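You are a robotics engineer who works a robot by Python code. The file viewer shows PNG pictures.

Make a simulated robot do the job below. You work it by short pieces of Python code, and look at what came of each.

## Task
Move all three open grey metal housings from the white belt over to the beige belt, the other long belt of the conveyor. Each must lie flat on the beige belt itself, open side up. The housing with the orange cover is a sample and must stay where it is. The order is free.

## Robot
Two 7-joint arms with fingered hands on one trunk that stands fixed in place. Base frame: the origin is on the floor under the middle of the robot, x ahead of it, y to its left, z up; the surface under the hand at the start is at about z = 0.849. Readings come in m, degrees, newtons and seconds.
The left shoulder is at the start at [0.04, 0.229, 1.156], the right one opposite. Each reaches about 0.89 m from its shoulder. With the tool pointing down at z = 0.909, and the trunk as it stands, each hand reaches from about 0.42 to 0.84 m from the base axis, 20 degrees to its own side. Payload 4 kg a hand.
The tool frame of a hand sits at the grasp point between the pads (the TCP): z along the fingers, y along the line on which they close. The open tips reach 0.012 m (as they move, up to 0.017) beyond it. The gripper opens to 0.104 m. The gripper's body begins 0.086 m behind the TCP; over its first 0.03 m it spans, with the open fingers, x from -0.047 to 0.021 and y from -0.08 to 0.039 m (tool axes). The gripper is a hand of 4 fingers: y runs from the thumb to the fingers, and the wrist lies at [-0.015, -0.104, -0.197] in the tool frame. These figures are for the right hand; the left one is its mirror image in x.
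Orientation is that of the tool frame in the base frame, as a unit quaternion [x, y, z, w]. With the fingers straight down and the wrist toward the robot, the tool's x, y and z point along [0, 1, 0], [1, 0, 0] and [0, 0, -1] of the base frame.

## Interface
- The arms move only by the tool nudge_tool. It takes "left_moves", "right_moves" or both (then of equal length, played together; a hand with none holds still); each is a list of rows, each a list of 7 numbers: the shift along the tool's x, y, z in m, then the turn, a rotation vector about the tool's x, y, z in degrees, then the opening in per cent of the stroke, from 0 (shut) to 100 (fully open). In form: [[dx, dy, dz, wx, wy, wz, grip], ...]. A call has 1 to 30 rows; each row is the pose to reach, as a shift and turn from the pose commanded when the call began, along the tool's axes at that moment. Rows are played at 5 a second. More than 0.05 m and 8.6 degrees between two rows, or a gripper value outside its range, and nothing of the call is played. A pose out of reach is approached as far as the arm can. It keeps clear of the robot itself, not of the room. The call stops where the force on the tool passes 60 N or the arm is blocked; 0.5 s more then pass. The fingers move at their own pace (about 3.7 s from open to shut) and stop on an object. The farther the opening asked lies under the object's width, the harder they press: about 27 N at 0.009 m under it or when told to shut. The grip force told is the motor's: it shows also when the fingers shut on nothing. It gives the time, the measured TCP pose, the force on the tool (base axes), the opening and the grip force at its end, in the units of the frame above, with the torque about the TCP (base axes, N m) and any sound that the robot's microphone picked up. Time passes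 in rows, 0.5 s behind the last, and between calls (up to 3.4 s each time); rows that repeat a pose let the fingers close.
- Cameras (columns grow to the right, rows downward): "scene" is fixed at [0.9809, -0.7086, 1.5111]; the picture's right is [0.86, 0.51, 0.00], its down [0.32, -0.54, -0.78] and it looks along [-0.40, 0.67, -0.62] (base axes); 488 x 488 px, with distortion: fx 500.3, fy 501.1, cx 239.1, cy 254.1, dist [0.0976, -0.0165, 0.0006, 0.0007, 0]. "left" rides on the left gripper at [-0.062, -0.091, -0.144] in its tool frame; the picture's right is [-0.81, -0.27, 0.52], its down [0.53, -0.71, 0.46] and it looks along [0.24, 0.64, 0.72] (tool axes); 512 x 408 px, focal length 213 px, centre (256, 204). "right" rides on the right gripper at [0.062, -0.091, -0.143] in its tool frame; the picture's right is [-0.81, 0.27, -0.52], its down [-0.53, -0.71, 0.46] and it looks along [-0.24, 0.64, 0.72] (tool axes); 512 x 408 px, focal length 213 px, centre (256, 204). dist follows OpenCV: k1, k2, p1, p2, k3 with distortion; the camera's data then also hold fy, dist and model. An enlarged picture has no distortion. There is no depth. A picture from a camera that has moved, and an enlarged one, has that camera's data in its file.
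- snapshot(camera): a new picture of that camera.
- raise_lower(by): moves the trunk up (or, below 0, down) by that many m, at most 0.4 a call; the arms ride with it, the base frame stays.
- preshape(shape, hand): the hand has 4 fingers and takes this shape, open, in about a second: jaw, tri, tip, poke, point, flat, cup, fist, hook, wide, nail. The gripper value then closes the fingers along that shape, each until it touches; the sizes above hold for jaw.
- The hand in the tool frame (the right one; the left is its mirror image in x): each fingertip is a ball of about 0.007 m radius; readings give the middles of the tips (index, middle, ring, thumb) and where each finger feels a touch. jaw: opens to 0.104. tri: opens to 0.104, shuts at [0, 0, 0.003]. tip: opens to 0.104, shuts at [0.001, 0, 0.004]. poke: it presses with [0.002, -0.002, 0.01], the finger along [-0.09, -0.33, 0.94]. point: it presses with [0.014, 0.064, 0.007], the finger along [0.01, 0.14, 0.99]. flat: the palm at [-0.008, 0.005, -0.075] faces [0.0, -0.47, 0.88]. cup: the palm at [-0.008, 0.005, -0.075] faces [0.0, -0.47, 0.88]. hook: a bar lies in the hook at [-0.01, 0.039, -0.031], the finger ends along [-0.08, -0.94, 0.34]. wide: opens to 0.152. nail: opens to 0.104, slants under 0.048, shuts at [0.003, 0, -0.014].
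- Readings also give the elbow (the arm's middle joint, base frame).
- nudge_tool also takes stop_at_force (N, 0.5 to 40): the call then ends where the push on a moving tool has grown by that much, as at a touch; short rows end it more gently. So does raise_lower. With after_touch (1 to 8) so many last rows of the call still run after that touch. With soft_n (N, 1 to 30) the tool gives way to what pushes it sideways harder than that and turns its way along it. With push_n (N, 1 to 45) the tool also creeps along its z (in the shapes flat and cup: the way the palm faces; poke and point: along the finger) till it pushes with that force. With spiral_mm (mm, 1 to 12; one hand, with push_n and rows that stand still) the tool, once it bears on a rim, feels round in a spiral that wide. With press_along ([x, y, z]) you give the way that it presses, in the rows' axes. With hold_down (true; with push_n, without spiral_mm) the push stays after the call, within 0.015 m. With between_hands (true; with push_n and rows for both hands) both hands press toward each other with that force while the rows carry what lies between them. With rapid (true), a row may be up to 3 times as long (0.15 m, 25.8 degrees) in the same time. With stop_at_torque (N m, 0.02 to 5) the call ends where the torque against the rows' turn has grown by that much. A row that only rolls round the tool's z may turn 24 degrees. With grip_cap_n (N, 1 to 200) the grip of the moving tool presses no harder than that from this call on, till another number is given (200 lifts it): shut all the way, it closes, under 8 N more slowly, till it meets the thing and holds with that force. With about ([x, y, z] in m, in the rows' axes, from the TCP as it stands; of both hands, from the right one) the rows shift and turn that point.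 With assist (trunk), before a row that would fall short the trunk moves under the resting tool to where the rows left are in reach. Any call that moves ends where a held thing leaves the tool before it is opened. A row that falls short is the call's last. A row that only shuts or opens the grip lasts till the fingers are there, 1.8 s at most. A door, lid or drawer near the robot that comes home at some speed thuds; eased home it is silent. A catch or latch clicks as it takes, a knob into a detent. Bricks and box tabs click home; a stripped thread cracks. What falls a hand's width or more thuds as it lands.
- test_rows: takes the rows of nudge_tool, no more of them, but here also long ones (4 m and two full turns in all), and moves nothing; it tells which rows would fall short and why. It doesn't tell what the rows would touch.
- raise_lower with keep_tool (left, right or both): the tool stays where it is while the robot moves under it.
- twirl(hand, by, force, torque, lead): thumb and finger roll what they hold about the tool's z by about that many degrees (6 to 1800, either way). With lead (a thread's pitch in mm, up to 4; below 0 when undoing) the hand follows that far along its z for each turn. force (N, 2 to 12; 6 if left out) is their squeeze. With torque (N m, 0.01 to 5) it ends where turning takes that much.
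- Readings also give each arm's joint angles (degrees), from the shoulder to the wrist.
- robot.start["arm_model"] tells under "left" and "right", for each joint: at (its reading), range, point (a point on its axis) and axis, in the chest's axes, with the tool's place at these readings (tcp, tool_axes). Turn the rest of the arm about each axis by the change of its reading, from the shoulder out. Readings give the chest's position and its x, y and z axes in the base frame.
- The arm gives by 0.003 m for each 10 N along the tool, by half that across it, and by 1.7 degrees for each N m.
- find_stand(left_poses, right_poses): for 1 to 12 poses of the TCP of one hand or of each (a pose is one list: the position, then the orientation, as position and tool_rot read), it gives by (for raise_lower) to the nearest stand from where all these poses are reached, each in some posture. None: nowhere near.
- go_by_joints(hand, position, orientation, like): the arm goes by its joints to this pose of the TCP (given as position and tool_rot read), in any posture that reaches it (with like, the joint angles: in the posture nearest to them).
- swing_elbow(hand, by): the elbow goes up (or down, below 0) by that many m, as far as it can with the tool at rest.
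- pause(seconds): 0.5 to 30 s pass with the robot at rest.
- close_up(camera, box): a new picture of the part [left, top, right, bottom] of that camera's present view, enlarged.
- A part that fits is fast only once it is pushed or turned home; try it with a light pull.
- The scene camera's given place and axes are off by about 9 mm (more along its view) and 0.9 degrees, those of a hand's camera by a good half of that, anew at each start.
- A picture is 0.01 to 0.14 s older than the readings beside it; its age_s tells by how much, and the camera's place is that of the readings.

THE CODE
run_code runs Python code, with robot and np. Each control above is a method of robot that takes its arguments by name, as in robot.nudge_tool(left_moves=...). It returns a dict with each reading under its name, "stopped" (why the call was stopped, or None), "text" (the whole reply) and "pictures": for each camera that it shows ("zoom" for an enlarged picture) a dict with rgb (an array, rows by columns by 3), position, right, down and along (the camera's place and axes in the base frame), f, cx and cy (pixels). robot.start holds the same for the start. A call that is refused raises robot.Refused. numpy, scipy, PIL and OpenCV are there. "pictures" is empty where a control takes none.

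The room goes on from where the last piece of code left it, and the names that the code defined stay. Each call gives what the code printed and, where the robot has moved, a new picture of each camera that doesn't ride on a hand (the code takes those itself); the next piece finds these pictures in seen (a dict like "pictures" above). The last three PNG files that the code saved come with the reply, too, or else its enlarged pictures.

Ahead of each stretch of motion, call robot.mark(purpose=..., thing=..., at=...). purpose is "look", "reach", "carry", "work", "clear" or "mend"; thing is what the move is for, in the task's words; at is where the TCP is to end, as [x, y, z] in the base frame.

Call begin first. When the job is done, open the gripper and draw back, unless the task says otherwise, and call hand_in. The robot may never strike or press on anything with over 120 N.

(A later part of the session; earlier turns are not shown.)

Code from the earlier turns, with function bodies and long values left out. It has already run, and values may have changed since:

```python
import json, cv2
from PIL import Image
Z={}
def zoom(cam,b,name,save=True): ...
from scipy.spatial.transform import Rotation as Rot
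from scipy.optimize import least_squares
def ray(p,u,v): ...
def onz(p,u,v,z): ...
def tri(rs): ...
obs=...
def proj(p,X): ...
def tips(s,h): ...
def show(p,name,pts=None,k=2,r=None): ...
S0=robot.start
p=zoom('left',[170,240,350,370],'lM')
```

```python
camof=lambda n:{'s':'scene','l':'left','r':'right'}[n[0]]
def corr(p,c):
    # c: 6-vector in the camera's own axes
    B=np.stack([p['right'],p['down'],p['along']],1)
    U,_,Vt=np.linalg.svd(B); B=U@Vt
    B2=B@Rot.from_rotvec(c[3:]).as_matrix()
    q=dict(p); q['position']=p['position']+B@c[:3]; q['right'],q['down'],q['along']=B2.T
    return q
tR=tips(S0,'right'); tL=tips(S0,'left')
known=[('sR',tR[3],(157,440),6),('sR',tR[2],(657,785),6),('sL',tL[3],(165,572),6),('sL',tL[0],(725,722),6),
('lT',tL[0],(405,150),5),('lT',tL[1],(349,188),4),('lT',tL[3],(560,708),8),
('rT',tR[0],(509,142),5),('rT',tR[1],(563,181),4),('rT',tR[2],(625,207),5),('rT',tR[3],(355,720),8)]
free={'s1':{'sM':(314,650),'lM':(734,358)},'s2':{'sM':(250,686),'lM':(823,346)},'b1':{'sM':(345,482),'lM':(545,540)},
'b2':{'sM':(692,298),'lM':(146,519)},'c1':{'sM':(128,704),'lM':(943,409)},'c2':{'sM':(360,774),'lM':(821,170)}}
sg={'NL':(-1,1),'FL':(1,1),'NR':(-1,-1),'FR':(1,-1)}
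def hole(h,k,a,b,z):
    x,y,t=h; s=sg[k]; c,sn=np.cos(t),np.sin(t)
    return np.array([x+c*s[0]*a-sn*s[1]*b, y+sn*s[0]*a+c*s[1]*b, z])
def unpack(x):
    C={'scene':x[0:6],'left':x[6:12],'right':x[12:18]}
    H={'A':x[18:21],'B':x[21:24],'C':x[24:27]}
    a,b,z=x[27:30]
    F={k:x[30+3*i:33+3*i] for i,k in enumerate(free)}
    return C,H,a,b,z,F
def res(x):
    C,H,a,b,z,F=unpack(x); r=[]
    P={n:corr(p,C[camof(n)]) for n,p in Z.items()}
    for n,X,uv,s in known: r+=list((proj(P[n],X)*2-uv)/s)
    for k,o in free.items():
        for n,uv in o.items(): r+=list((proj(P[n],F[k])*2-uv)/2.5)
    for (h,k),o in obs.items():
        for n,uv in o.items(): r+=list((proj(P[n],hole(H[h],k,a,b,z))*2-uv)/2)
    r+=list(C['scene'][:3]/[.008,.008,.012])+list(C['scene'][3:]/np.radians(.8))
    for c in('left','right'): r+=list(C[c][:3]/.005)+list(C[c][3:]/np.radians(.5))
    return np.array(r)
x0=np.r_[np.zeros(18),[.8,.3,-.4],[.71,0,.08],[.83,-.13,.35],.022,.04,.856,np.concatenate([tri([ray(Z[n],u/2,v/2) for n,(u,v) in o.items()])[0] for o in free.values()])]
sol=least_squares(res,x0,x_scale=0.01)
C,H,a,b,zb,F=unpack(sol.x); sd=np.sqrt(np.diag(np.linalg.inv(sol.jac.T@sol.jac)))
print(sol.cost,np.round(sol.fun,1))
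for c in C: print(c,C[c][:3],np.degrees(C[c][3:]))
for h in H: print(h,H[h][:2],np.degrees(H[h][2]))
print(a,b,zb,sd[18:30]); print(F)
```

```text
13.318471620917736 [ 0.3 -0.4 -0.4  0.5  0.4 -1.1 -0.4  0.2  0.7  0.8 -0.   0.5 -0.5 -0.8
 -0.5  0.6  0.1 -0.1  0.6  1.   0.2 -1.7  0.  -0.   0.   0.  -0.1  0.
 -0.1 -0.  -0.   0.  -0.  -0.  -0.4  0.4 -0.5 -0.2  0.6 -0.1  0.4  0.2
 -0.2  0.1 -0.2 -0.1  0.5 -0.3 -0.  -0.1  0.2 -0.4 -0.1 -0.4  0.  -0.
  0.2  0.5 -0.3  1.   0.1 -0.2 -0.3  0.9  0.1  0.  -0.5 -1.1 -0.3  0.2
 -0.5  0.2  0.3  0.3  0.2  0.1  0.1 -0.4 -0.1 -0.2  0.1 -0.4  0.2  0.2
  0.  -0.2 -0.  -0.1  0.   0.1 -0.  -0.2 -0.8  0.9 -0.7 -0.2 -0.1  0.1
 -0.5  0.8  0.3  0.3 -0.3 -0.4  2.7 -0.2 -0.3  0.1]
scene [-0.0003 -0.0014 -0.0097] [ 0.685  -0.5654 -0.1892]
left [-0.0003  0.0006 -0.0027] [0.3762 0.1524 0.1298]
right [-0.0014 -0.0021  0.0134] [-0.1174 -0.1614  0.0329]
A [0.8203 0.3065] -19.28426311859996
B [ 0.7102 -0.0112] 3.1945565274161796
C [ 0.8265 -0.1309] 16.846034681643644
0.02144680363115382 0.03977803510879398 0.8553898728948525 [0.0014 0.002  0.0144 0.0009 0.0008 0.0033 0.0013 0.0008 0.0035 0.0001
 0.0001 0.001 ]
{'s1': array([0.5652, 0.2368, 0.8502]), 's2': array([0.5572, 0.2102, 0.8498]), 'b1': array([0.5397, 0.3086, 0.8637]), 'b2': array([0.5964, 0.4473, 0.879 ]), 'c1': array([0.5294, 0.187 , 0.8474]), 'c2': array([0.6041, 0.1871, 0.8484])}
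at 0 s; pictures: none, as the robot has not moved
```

```python
def rr(h,W,Ln,r,z,n=8):
    pts=[]
    for i,(sx,sy) in enumerate([(1,1),(-1,1),(-1,-1),(1,-1)]):
        for t in np.linspace(i*np.pi/2,(i+1)*np.pi/2,n):
            pts.append([sx*(W/2-r)+r*np.cos(t),sy*(Ln/2-r)+r*np.sin(t)])
    pts=np.array(pts); c,s=np.cos(h[2]),np.sin(h[2])
    return np.c_[pts@np.array([[c,s],[-s,c]])+h[:2],np.full(len(pts),z)]
def overlay(p,cam,polys,name,k=2,pts=None):
    q=corr(p,C[cam])
    im=np.array(Image.fromarray(p['rgb']).resize((p['rgb'].shape[1]*k,p['rgb'].shape[0]*k),Image.LANCZOS))
    for P in polys:
        cv2.polylines(im,[np.round(proj(q,P)*k).astype(np.int32)],True,(255,0,0),1)
    if pts is not None:
        for X in pts:
            u=proj(q,X)*k; cv2.circle(im,(int(u[0]),int(u[1])),int(.007*q['f']*k/((X-q['position'])@q['along'])),(0,0,255),1)
    Image.fromarray(im).save(name+'.png')
W,Ln,z0,z1=0.064,0.100,0.849,0.863
for n,h in(('sA','A'),('sB','B'),('rC','C')):
    overlay(Z[n],camof(n),[rr(H[h],W,Ln,.012,z0),rr(H[h],W,Ln,.012,z1)],'o'+n)
ps=corr(S0['pictures']['scene'],C['scene'])
for nm,uv in {'beige near':(0,662),'beige near2':(230,497),'beige near3':(430,345),'beige far':(0,970),'beige far2':(540,435),'white near':(135,975),'white near2':(595,455),'white far':(585,975),'white far2':(830,512),'orange':(437,858),'wood':(440,335)}.items():
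    print(nm,onz(ps,uv[0]/2,uv[1]/2,0.849))
```

```text
beige near [ 0.2871 -0.3893  0.849 ]
beige near2 [ 0.2953 -0.1014  0.849 ]
beige near3 [0.2964 0.2988 0.849 ]
beige far [ 0.523  -0.5732  0.849 ]
beige far2 [0.5307 0.1808 0.849 ]
white near [ 0.6036 -0.532   0.849 ]
white near2 [0.6055 0.1765 0.849 ]
white far [ 0.8639 -0.3795  0.849 ]
white far2 [0.8666 0.207  0.849 ]
orange [ 0.7317 -0.3582  0.849 ]
wood [0.2928 0.3298 0.849 ]
at 0 s; pictures: osA.png, osB.png, orC.png
```

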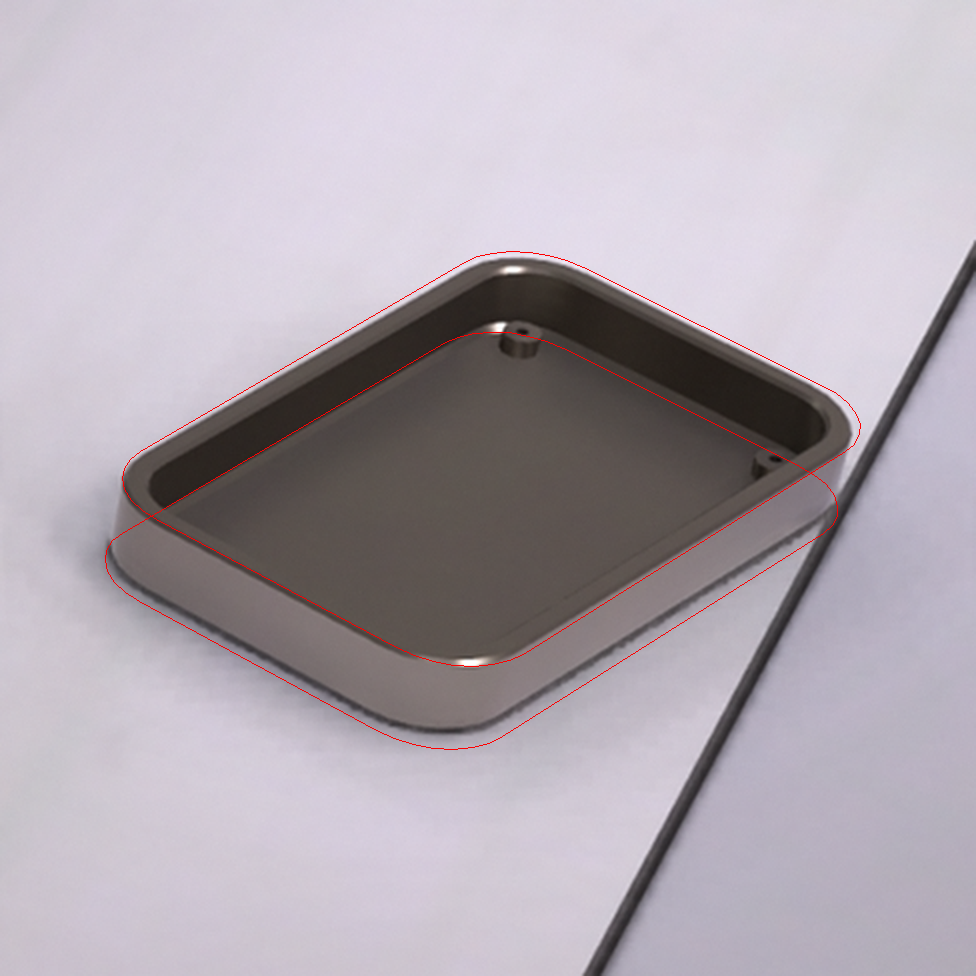

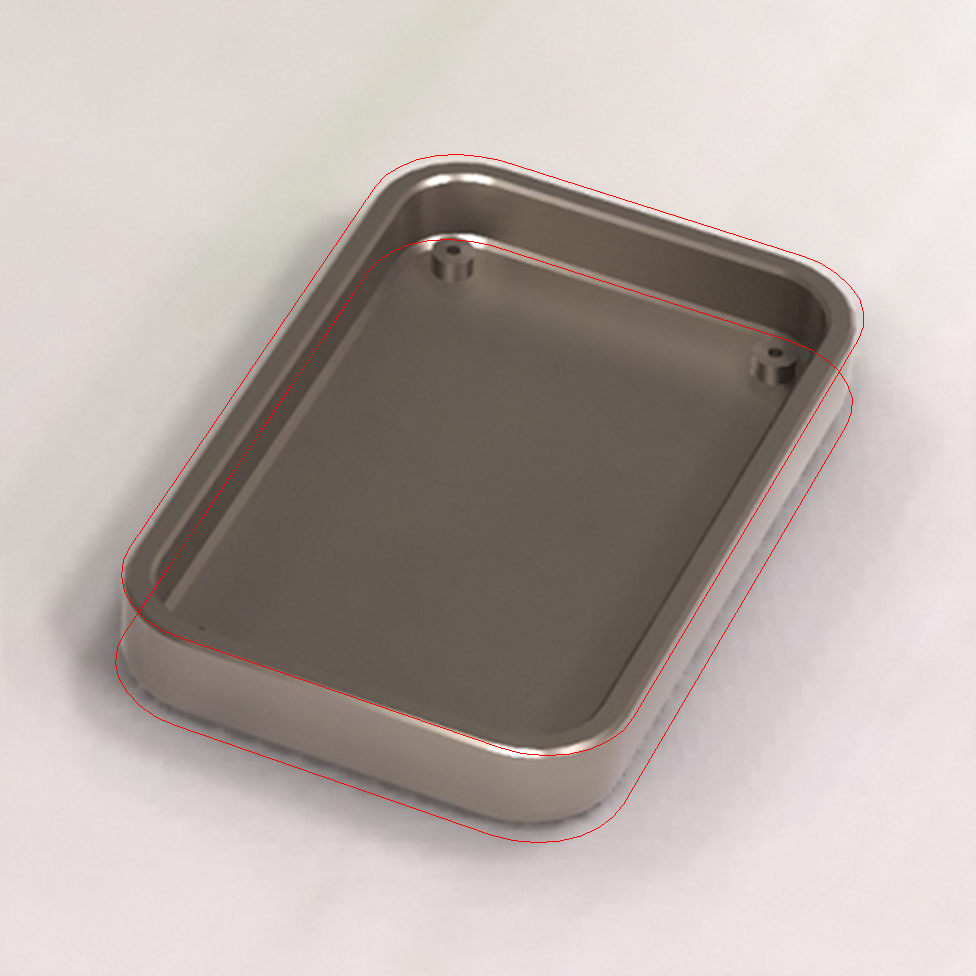

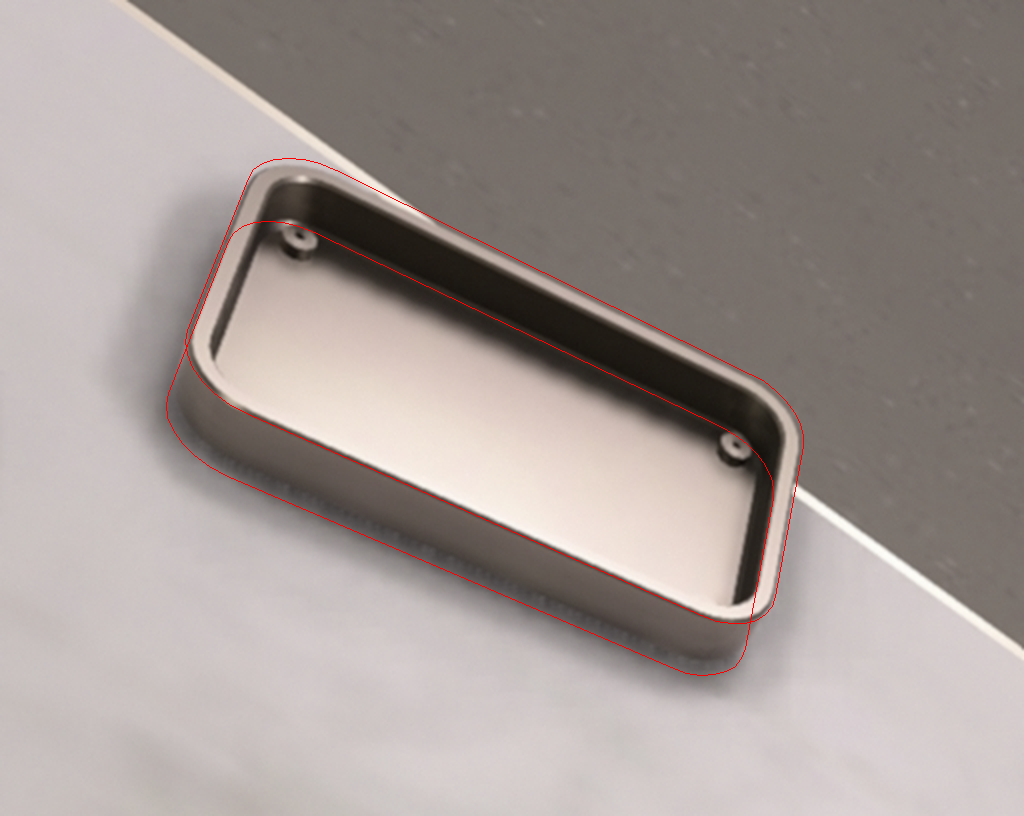

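```python
Rdown=Rot.from_matrix(np.array([[0,1,0],[1,0,0],[0,0,-1]]).T)
def ori(yaw,tx=0,ty=0):
    # tx>0: fingers point outward (wrist leans toward thumb side)
    return Rot.from_euler('z',yaw,degrees=True)*Rdown*Rot.from_euler('x',-tx,degrees=True)*Rot.from_euler('y',ty,degrees=True)
print(ori(0,10).apply([0,0,1]))
for h,hand in (('A','left'),('B','left'),('B','right'),('C','right'),('C','left')):
    for tx in (0,4,8,12,16):
        pose=[H[h][0],H[h][1],0.866]+list(ori(np.degrees(H[h][2]),tx).as_quat())
        r=robot.find_stand(**{hand+'_poses':[pose]})
        print(h,hand,tx,r['text'])
```

```text
[ 0.1736  0.     -0.9848]
A left 0 by: None
A left 4 by: None
A left 8 by: None
A left 12 by: None
A left 16 by: None
B left 0 by: -0.1
B left 4 by: -0.1
B left 8 by: -0.1
B left 12 by: -0.1
B left 16 by: -0.1
B right 0 by: -0.1
B right 4 by: -0.1
B right 8 by: -0.1
B right 12 by: -0.1
B right 16 by: -0.1
C right 0 by: None
C right 4 by: None
C right 8 by: None
C right 12 by: None
C right 16 by: None
C left 0 by: None
C left 4 by: None
C left 8 by: None
C left 12 by: None
C left 16 by: None
at 0 s; pictures: scene
```

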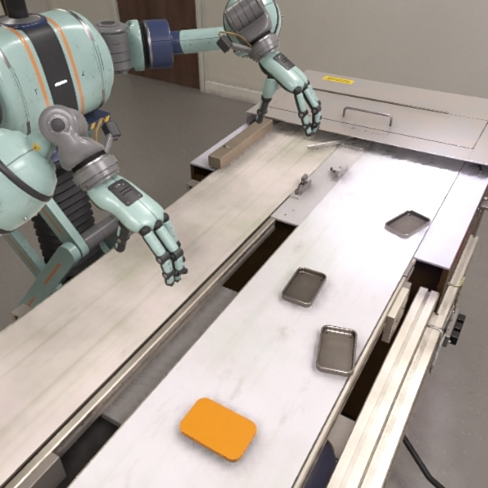

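```python
cmd={h:(np.array(S0[h+'_position']),Rot.from_quat(S0[h+'_tool_rot'])) for h in('left','right')}
def row(hand,p,R,g):
    p0,R0=cmd[hand]
    return [float(v) for v in np.r_[R0.inv().apply(np.array(p)-p0),np.degrees((R0.inv()*R).as_rotvec()),g]]
def test(hand,poses):
    return robot.test_rows(**{hand+'_moves':[row(hand,p,R,100) for p,R in poses]})
for h,hand in (('A','left'),('C','right'),('B','right'),('B','left')):
    for tx in ((0,10,20,30) if h!='B' else (0,)):
        r=test(hand,[([H[h][0],H[h][1],0.866],ori(np.degrees(H[h][2]),tx))])
        print(h,hand,tx,r['text'])
print(r.keys())
```

```text
A left 0 left hand would fall short: row 1 (row 1: the arm is stretched; short by 0.045 m and 2.0 degrees; no clear posture reaches the last pose from here; with assist the robot looks for a place from which the rows are in reach)
left fingertips at the last pose, as now bent (base frame): [[0.872, 0.284, 0.864], [0.878, 0.3, 0.863], [0.885, 0.315, 0.867], [0.763, 0.328, 0.865]]
A left 10 left hand would fall short: row 1 (row 1: the arm is stretched; short by 0.018 m and 1.0 degrees; no clear posture reaches the last pose from here; with assist the robot looks for a place from which the rows are in reach)
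left fingertips at the last pose, as now bent (base frame): [[0.872, 0.284, 0.874], [0.878, 0.3, 0.873], [0.884, 0.316, 0.877], [0.765, 0.328, 0.855]]
A left 20 every row is in reach
left fingertips at the last pose, as now bent (base frame): [[0.87, 0.285, 0.884], [0.876, 0.3, 0.883], [0.882, 0.317, 0.888], [0.767, 0.327, 0.845]]
A left 30 every row is in reach
left fingertips at the last pose, as now bent (base frame): [[0.866, 0.286, 0.893], [0.873, 0.302, 0.893], [0.877, 0.318, 0.897], [0.772, 0.325, 0.836]]
C right 0 right hand would fall short: row 1 (row 1: the arm is stretched; short by 0.039 m and 2.0 degrees; no clear posture reaches the last pose from here; with assist the robot looks for a place from which the rows are in reach)
right fingertips at the last pose, as now bent (base frame): [[0.879, -0.108, 0.863], [0.885, -0.124, 0.862], [0.89, -0.141, 0.866], [0.769, -0.148, 0.864]]
C right 10 right hand would fall short: row 1 (row 1: the arm is stretched; short by 0.007 m and 0.0 degrees; the last pose is in reach with the trunk moved by -0.05 m; with assist the robot looks for a place from which the rows are in reach)
right fingertips at the last pose, as now bent (base frame): [[0.879, -0.109, 0.873], [0.885, -0.124, 0.873], [0.889, -0.141, 0.877], [0.77, -0.148, 0.854]]
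C right 20 every row is in reach
right fingertips at the last pose, as now bent (base frame): [[0.877, -0.109, 0.883], [0.883, -0.125, 0.883], [0.886, -0.142, 0.887], [0.773, -0.147, 0.844]]
C right 30 every row is in reach
right fingertips at the last pose, as now bent (base frame): [[0.873, -0.11, 0.893], [0.879, -0.126, 0.892], [0.882, -0.143, 0.896], [0.777, -0.146, 0.835]]
B right 0 every row is in reach
right fingertips at the last pose, as now bent (base frame): [[0.767, -0.002, 0.863], [0.769, -0.019, 0.862], [0.769, -0.036, 0.866], [0.65, -0.015, 0.864]]
B left 0 every row is in reach
left fingertips at the last pose, as now bent (base frame): [[0.768, -0.012, 0.863], [0.768, 0.005, 0.862], [0.768, 0.022, 0.866], [0.651, -0.012, 0.864]]
dict_keys(['stopped', 'text', 'every row is in reach', 'left fingertips at the last pose, as now bent (base frame)', 'pictures'])
at 0 s; pictures: scene
```

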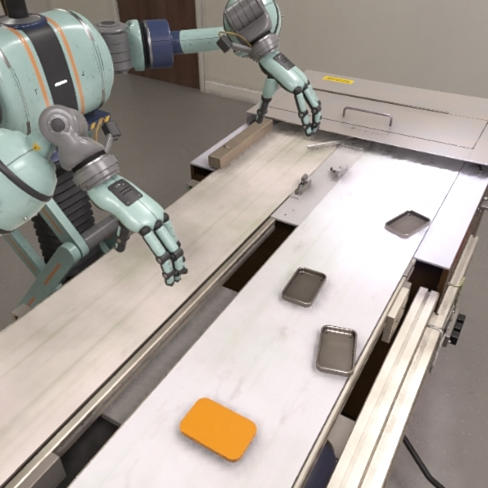

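```python
from scipy.spatial.transform import Slerp
from scipy.special import comb
grip={'left':100.,'right':100.}
def bez(P,t):
    P=np.array(P,float); n=len(P)-1; t=np.asarray(t)[:,None]
    return sum(comb(n,i)*t**i*(1-t)**(n-i)*P[i] for i in range(n+1))
def plan(hand,ctrl,R1,g1,step=0.04,nmin=3,rotfrac=0.9,gwin=(0,0.9)):
    p0,R0=cmd[hand]; g0=grip[hand]
    tt=np.linspace(0,1,400); Q=bez([p0]+list(ctrl),tt); s=np.r_[0,np.cumsum(np.linalg.norm(np.diff(Q,axis=0),axis=1))]
    ang=np.degrees((R0.inv()*R1).magnitude())
    n=int(max(nmin,np.ceil(s[-1]*1.57/step),np.ceil(ang*1.57/7.5/rotfrac)))
    u=(1-np.cos(np.pi*np.arange(1,n+1)/n))/2
    sl=Slerp([0,1],Rot.concatenate([R0,R1])); out=[]
    for i,ui in enumerate(u):
        p=np.array([np.interp(ui*s[-1],s,Q[:,k]) for k in range(3)])
        out.append((p,sl(min(1,ui/rotfrac)),g0+(g1-g0)*np.clip(((i+1)/n-gwin[0])/(gwin[1]-gwin[0]),0,1)))
    return out
def report(r,hand):
    print('t',r['clock'],'stopped',r['stopped'])
    R=Rot.from_quat(r[hand+'_tool_rot'])
    print(' pos',r[hand+'_position'],'cmd',cmd[hand][0],'rot err',np.degrees((cmd[hand][1].inv()*R).as_rotvec()))
    for k in r:
        if k.startswith(hand) and k not in(hand+'_position',hand+'_tool_rot'): print(' ',k,r[k])
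        elif not k.startswith(('left','right')) and k not in('text','pictures','clock','stopped','chest axes'): print(' ',k,r[k])
    print(' tips base',tips(r,hand).tolist().__repr__() if False else np.round(tips(r,hand),4).tolist())
def play(hand,traj,**kw):
    global last
    r=robot.nudge_tool(**{hand+'_moves':[row(hand,p,R,g) for p,R,g in traj]},**kw)
    if r['stopped']: cmd[hand]=(np.array(r[hand+'_position']),Rot.from_quat(r[hand+'_tool_rot']))
    else: cmd[hand]=(np.array(traj[-1][0]),traj[-1][1])
    grip[hand]=traj[-1][2]; last=r; report(r,hand); return r
RB=ori(np.degrees(H['B'][2])); gB=np.r_[H['B'][:2],0.867]+RB.apply([0.003,0,0])
print(test('right',[(gB,RB),([0.6,-0.03,0.94],RB),([0.42,-0.05,0.867],RB),([0.42,-0.22,0.867],ori(10))])['text'])
print(test('left',[([0.42,0.18,0.867],ori(-10))])['text'])
pre=gB+[0,0,0.035]
traj=plan('right',[[0.64,-0.12,1.02],pre+[0,0,0.07],pre],RB,76)
robot.mark(purpose='reach',thing='open grey housing (middle)',at=[float(v) for v in gB])
r=play('right',traj)
W,Ln,z0,z1=0.062,0.098,0.849,0.862
def box_of(p,X,half):
    u=proj(p,X); hh,ww=p['rgb'].shape[:2]
    return [int(max(0,u[0]-half)),int(max(0,u[1]-half)),int(min(ww,u[0]+half)),int(min(hh,u[1]+half))]
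def look(hand,h,tag,hs=45,hh=110,dz=0):
    X=np.r_[h[:2],0.856+dz]
    p=zoom('scene',box_of(ps,X,hs),'s'+tag,False); overlay(p,'scene',[rr(h,W,Ln,.012,z1+dz)],'s'+tag,pts=tips(last,hand))
    q=corr(robot.snapshot(camera=hand)['pictures'][hand],C[hand])
    p=zoom(hand,box_of(q,X,hh),hand[0]+tag,False); overlay(p,hand,[rr(h,W,Ln,.012,z1+dz)],hand[0]+tag,pts=tips(last,hand))
look('right',H['B'],'B1')
```

```text
every row is in reach
right fingertips at the last pose, as now bent (base frame): [[0.475, -0.204, 0.864], [0.479, -0.221, 0.863], [0.482, -0.238, 0.867], [0.361, -0.23, 0.865]]
every row is in reach
left fingertips at the last pose, as now bent (base frame): [[0.475, 0.166, 0.864], [0.479, 0.182, 0.863], [0.483, 0.199, 0.867], [0.361, 0.192, 0.865]]
t 4.0 stopped None
 pos [0.7084, -0.0075, 0.9018] cmd [ 0.7101 -0.0082  0.902 ] rot err [-0.162  -0.0045  0.2777]
  right_wrist_force [-0.4, 0.2, -1.2]
  right_torque [-0.01, -0.03, 0.0]
  right_width 0.0808
  right_finger_force 0.0
  right_shape jaw
  right_fingertips [[0.0063, 0.0451, 0.0047], [-0.0108, 0.0463, 0.0039], [-0.027, 0.0483, 0.0005], [-0.0007, -0.0468, 0.0036]]
  right_joint angles [68.4, 6.9, -59.1, 65.9, 31.1, -77.7, 45.3]
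  right_elbow [0.3675, -0.244, 1.0458]
  right joints allow a turn about the tool's z of [50.0, -60.0]
  trunk travel left (down, up) [-0.362, 0.145]
  chest position [0.0152, -0.0007, 1.1541]
 tips base [[0.7531, 0.0011, 0.8972], [0.7552, -0.0159, 0.898], [0.758, -0.032, 0.9014], [0.6617, -0.0106, 0.8981]]
at 4 s; pictures: scene, sB1.png, rB1.png
```

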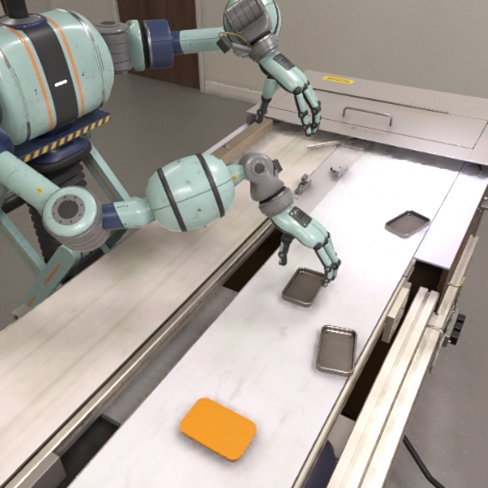

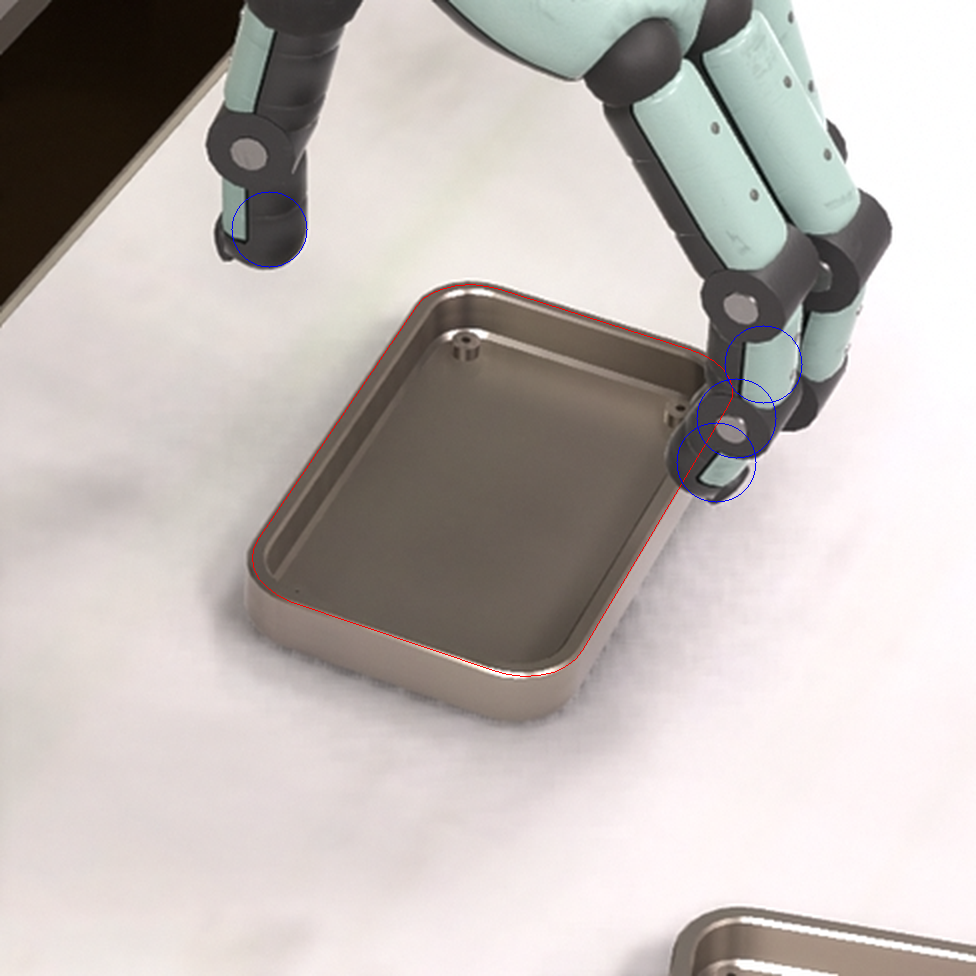

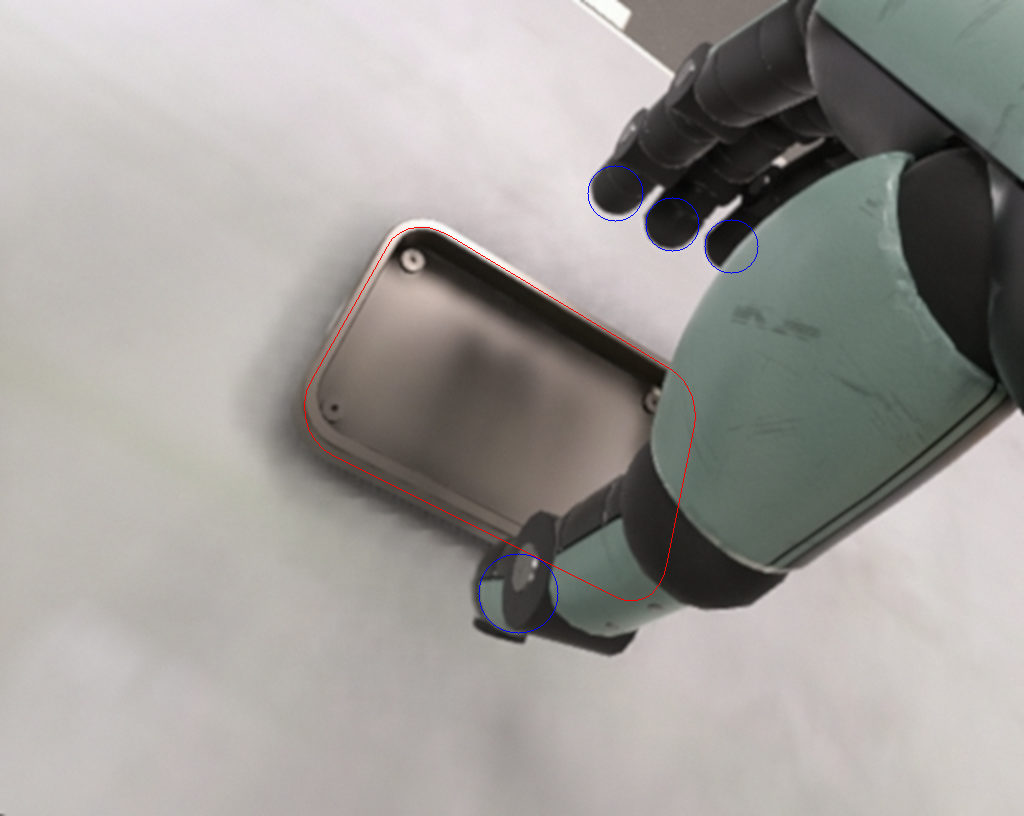

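```python
gB[2]=0.8615
robot.mark(purpose='reach',thing='open grey housing (middle)',at=[float(v) for v in gB])
r=play('right',plan('right',[gB],RB,76,nmin=5),stop_at_force=4)
if not r['stopped']:
    r=play('right',[(gB,RB,48)]*2,grip_cap_n=16)
    print(r['text'])
look('right',H['B'],'B2')
```

```text
t 6.2 stopped None
 pos [0.7082, -0.0075, 0.8617] cmd [ 0.7101 -0.0082  0.8615] rot err [-0.2409 -0.0878  0.1946]
  right_wrist_force [-0.5, -0.6, 2.0]
  right_torque [-0.02, -0.11, 0.03]
  right_width 0.0811
  right_finger_force 0.1
  right_shape jaw
  right_fingertips [[0.0063, 0.0451, 0.0047], [-0.0114, 0.0471, 0.0035], [-0.027, 0.0483, 0.0005], [-0.0007, -0.0468, 0.0036]]
  right_touch [None, [-0.0087, 0.047, 0.0121], None, None]
  right_joint angles [65.1, 6.5, -60.0, 64.1, 28.7, -73.6, 45.8]
  right_elbow [0.3599, -0.2405, 1.0231]
  right joints allow a turn about the tool's z of [50.0, -60.0]
  trunk travel left (down, up) [-0.362, 0.145]
  chest position [0.0149, -0.0008, 1.1542]
 tips base [[0.7529, 0.0011, 0.8572], [0.7558, -0.0164, 0.8584], [0.7578, -0.0319, 0.8614], [0.6615, -0.0107, 0.8579]]
t 7.7 stopped None
 pos [0.7087, -0.0071, 0.8619] cmd [ 0.7101 -0.0082  0.8615] rot err [-0.1621 -0.0045  0.1946]
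  right_wrist_force [-0.6, 0.0, 2.3]
  right_mean force [0.79, -0.01, 2.75]
  right_torque [0.05, -0.09, -0.01]
  right_width 0.0565
  right_finger_force 16.1
  right_shape jaw
  right_fingertips [[0.0066, 0.0357, 0.0031], [-0.0111, 0.0352, 0.0039], [-0.027, 0.0354, -0.0001], [0.0012, -0.0378, 0.0036]]
  right_touch [[0.0066, 0.0306, 0.0053], [-0.0095, 0.0311, 0.005], [-0.0269, 0.03, -0.0001], [0.0018, -0.0331, 0.003]]
  right_joint angles [65.2, 6.4, -59.9, 63.8, 28.8, -73.6, 45.7]
  right_elbow [0.3608, -0.2405, 1.023]
  right joints allow a turn about the tool's z of [50.0, -60.0]
  trunk travel left (down, up) [-0.362, 0.145]
  chest position [0.015, -0.0007, 1.1541]
 tips base [[0.744, 0.0014, 0.8589], [0.7444, -0.0163, 0.8581], [0.7455, -0.0322, 0.8621], [0.6709, -0.0079, 0.8582]]
clock: 7.7
left_position: [0.5524, 0.1863, 1.0844]
left_tool_rot: [0.706, 0.708, 0.0, -0.001]
left_wrist_force: [-0.6, 0.6, 0.8]
left_mean force: [-0.14, -0.13, 0.21]
left_torque: [0.0, -0.01, 0.01]
left_width: 0.1035
left_finger_force: 0.0
left_shape: jaw
left_fingertips: [[-0.0067, 0.0572, 0.0029], [0.0109, 0.0592, 0.0036], [0.0276, 0.0599, 0.0], [0.0007, -0.0595, 0.0015]]
left_joint angles: [89.9, 46.8, -66.5, 113.4, 64.9, -94.7, 60.2]
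left_elbow: [0.2925, 0.4628, 1.1668]
right_position: [0.7087, -0.0071, 0.8619]
right_tool_rot: [0.688, 0.725, 0.001, 0.001]
right_wrist_force: [-0.6, 0.0, 2.3]
right_mean force: [0.79, -0.01, 2.75]
right_torque: [0.05, -0.09, -0.01]
right_width: 0.0565
right_finger_force: 16.1
right_shape: jaw
right_fingertips: [[0.0066, 0.0357, 0.0031], [-0.0111, 0.0352, 0.0039], [-0.027, 0.0354, -0.0001], [0.0012, -0.0378, 0.0036]]
right_touch: [[0.0066, 0.0306, 0.0053], [-0.0095, 0.0311, 0.005], [-0.0269, 0.03, -0.0001], [0.0018, -0.0331, 0.003]]
right_joint angles: [65.2, 6.4, -59.9, 63.8, 28.8, -73.6, 45.7]
right_elbow: [0.3608, -0.2405, 1.023]
right joints allow a turn about the tool's z of: [50.0, -60.0]
trunk travel left (down, up): [-0.362, 0.145]
chest position: [0.015, -0.0007, 1.1541]
chest axes: [[0.9999, -0.0001, -0.0135], [0.0001, 1.0, 0.0], [0.0135, 0.0, 0.9999]]
at 8 s; pictures: scene, sB2.png, rB2.png
```

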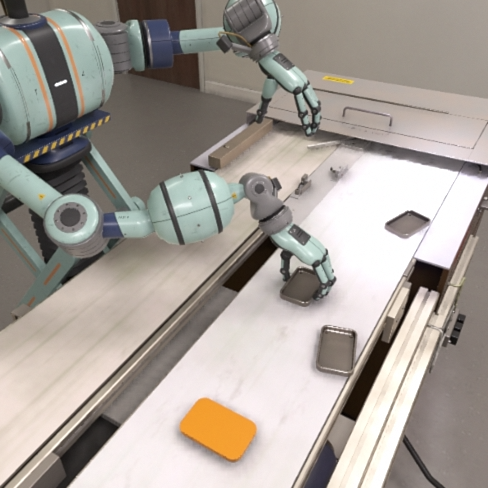

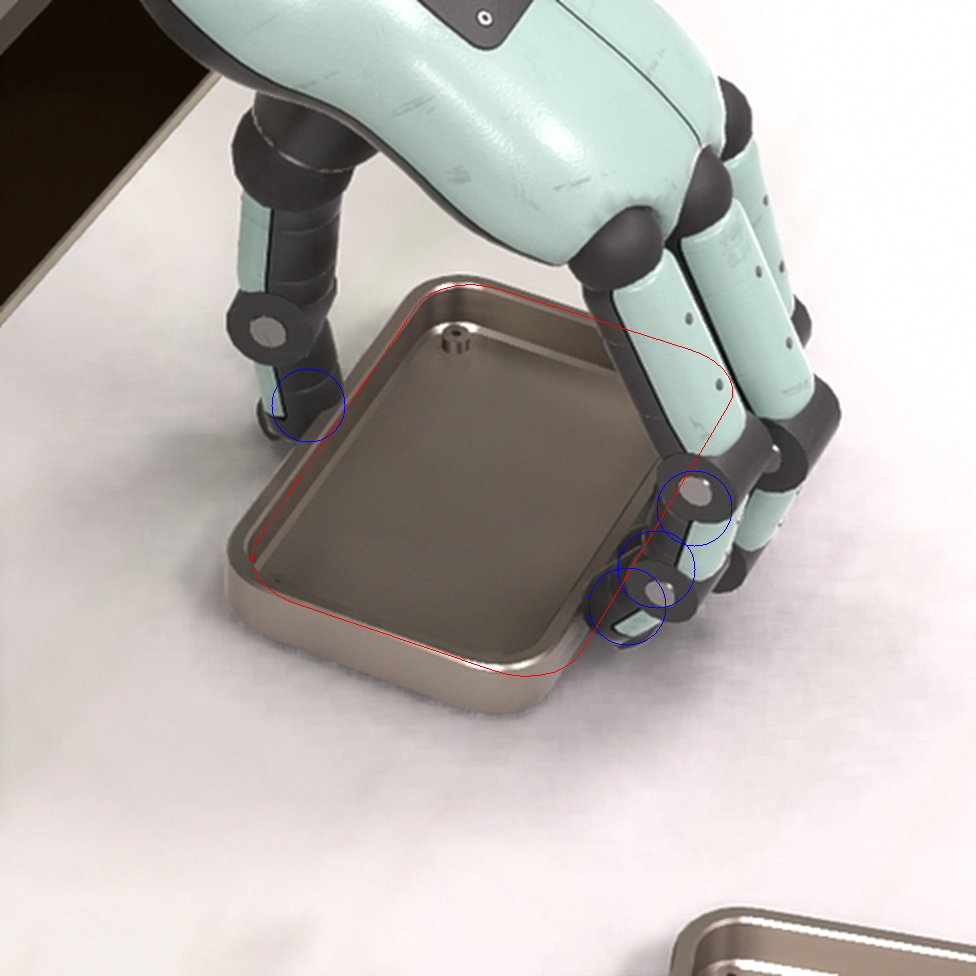

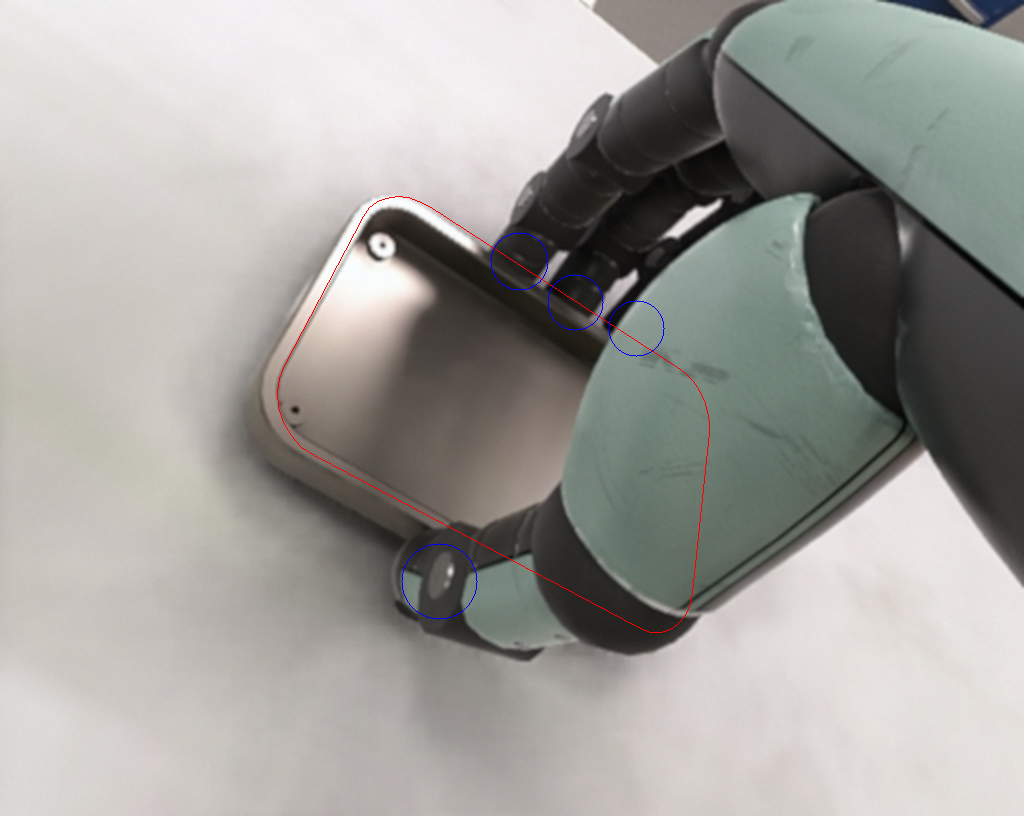

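```python
pB=np.array([0.425,-0.04,0.8615]); RpB=ori(3)
robot.mark(purpose='carry',thing='open grey housing (middle)',at=[float(v) for v in pB])
r=play('right',plan('right',[gB+[0,0,0.11],pB+[0,0,0.11],pB+[0,0,0.012]],RpB,48))
def held(r,hand):
    R=Rot.from_quat(r[hand+'_tool_rot']); c=np.array(r[hand+'_position'])+R.apply([-0.003 if hand=='right' else 0.003,-0.001,0]); y=R.apply([0,1,0])
    return np.array([c[0],c[1],np.arctan2(y[1],y[0])]),c[2]-0.862
h,dz=held(r,'right'); look('right',h,'B3',dz=dz)
```

```text
t 11.0 stopped None
 pos [0.4235, -0.0401, 0.8731] cmd [ 0.425  -0.04    0.8735] rot err [ 0.0831 -0.0789 -0.0788]
  right_wrist_force [-0.4, -0.1, 0.0]
  right_torque [0.03, -0.01, -0.01]
  right_width 0.0556
  right_finger_force 15.7
  right_shape jaw
  right_fingertips [[0.0066, 0.0357, 0.0031], [-0.0111, 0.0352, 0.0039], [-0.027, 0.0354, -0.0001], [0.001, -0.0386, 0.0026]]
  right_touch [[0.006, 0.0301, 0.0035], [-0.0103, 0.03, 0.0036], [-0.0268, 0.0296, -0.0006], [0.0007, -0.0326, 0.0029]]
  right_joint angles [49.1, 25.5, -66.6, 132.1, 22.4, -109.6, 73.7]
  right_elbow [0.2892, -0.3534, 0.9543]
  right joints allow a turn about the tool's z of [10.0, -250.0]
  trunk travel left (down, up) [-0.362, 0.145]
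  chest position [0.0158, 0.0002, 1.1554]
 tips base [[0.4588, -0.0316, 0.8699], [0.4592, -0.0493, 0.8692], [0.4603, -0.0652, 0.8732], [0.3849, -0.0412, 0.8706]]
at 11 s; pictures: scene, sB3.png, rB3.png
```

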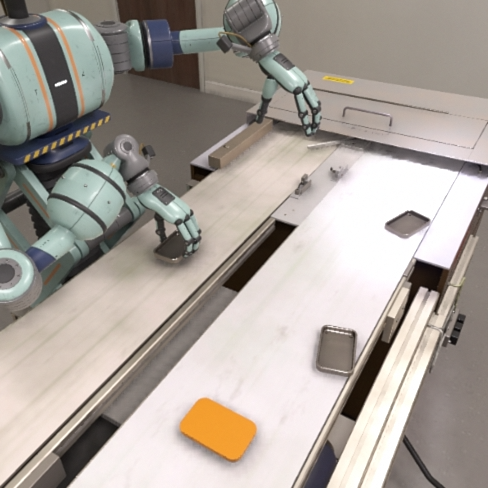

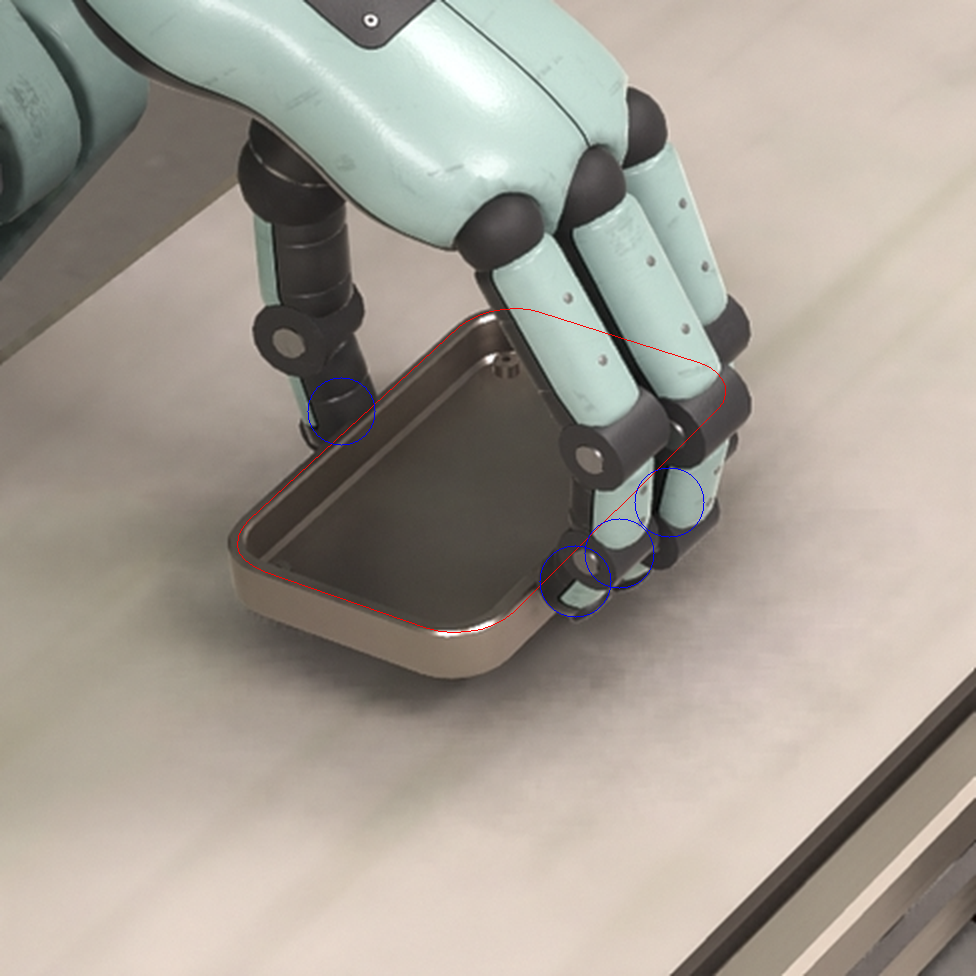

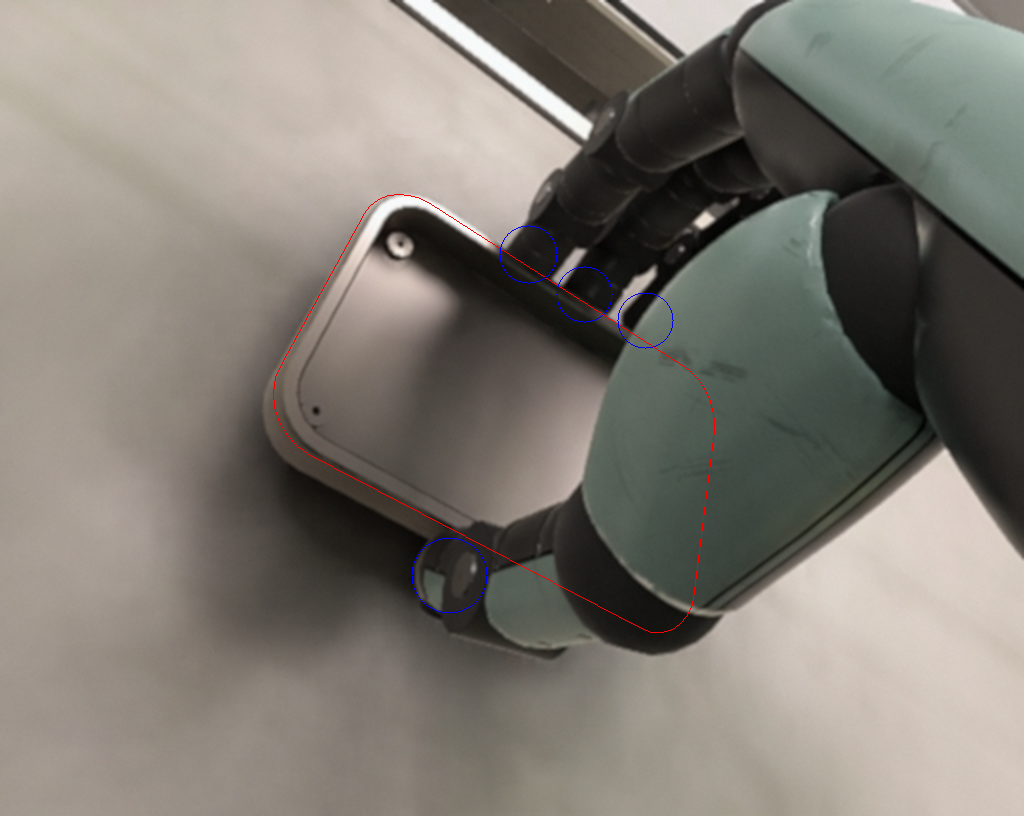

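```python
r=play('right',plan('right',[pB+[0,0,-0.001]],RpB,48,nmin=4),stop_at_force=3)
print(r['text'][-300:])
```

```text
t 12.0 stopped None
 pos [0.4241, -0.0407, 0.8611] cmd [ 0.425  -0.04    0.8605] rot err [-0.0789 -0.0831 -0.0788]
  right_wrist_force [0.5, -0.3, 1.7]
  right_torque [-0.02, -0.09, 0.02]
  right_width 0.0556
  right_finger_force 16.1
  right_shape jaw
  right_fingertips [[0.0066, 0.0357, 0.0031], [-0.0111, 0.0352, 0.0039], [-0.027, 0.0354, -0.0001], [0.001, -0.0386, 0.0026]]
  right_touch [[0.006, 0.0299, 0.0039], [-0.0099, 0.0308, 0.0061], [-0.0279, 0.0295, 0.0004], [0.0001, -0.0336, 0.0024]]
  right_joint angles [47.9, 26.2, -67.5, 131.4, 20.8, -107.7, 73.6]
  right_elbow [0.2851, -0.3545, 0.949]
  right joints allow a turn about the tool's z of [10.0, -250.0]
  trunk travel left (down, up) [-0.362, 0.145]
  chest position [0.0156, 0.0002, 1.1555]
 tips base [[0.4594, -0.0322, 0.858], [0.4599, -0.0499, 0.8573], [0.4609, -0.0658, 0.8613], [0.3855, -0.0418, 0.8584]]
 131.4, 20.8, -107.7, 73.6]
right_elbow: [0.2851, -0.3545, 0.949]
right joints allow a turn about the tool's z of: [10.0, -250.0]
trunk travel left (down, up): [-0.362, 0.145]
chest position: [0.0156, 0.0002, 1.1555]
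chest axes: [[0.9999, 0.0001, -0.0135], [-0.0001, 1.0, 0.0], [0.0135, 0.0, 0.9999]]
at 12 s; pictures: scene
```

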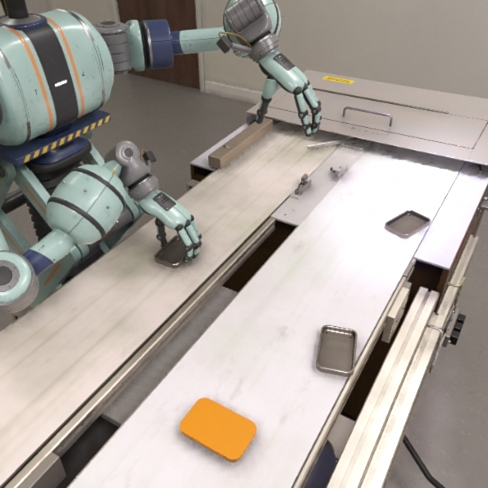

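```python
p=cmd['right'][0]
robot.mark(purpose='clear',thing='open grey housing (middle)',at=[float(v) for v in p+[0,0,0.001]])
r=play('right',[(p+[0,0,0.001],RpB,74)]*2)
def ydir(h): return np.array([np.cos(h[2]),np.sin(h[2]),0])
for h,hand in (('C','right'),('A','left')):
    R=ori(np.degrees(H[h][2]))
    for d in (0.04,0.05,0.06,0.07):
        print(h,d,test(hand,[(np.r_[H[h][:2],0.862]-d*ydir(H[h]),R)])['text'].split('\n')[0])
hB,_=held(last,'right'); look('right',hB,'B4')
```

```text
t 13.6 stopped None
 pos [0.424, -0.0405, 0.8614] cmd [ 0.425  -0.04    0.8615] rot err [ 0.0831 -0.0789 -0.0788]
  right_wrist_force [0.7, 0.9, -0.5]
  right_torque [-0.01, -0.01, -0.01]
  right_width 0.0769
  right_finger_force 0.1
  right_shape jaw
  right_fingertips [[0.0065, 0.0449, 0.0045], [-0.0109, 0.0447, 0.0043], [-0.0284, 0.047, 0.0009], [-0.0001, -0.0453, 0.0029]]
  right_joint angles [47.9, 26.1, -67.5, 131.4, 20.9, -107.8, 73.5]
  right_elbow [0.2878, -0.3566, 0.9481]
  right joints allow a turn about the tool's z of [10.0, -250.0]
  trunk travel left (down, up) [-0.362, 0.145]
  chest position [0.0157, 0.0002, 1.1554]
 tips base [[0.4685, -0.0316, 0.8568], [0.4692, -0.049, 0.8571], [0.4725, -0.0663, 0.8605], [0.3788, -0.043, 0.8586]]
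C 0.04 every row is in reach
C 0.05 every row is in reach
C 0.06 every row is in reach
C 0.07 every row is in reach
A 0.04 left hand would fall short: row 1 (row 1: the arm is stretched; short by 0.01 m and 1.0 degrees; the last pose is in reach with the trunk moved by -0.05 m; with assist the robot looks for a place from which the rows are in reach)
A 0.05 every row is in reach
A 0.06 every row is in reach
A 0.07 every row is in reach
at 14 s; pictures: scene, sB4.png, rB4.png
```

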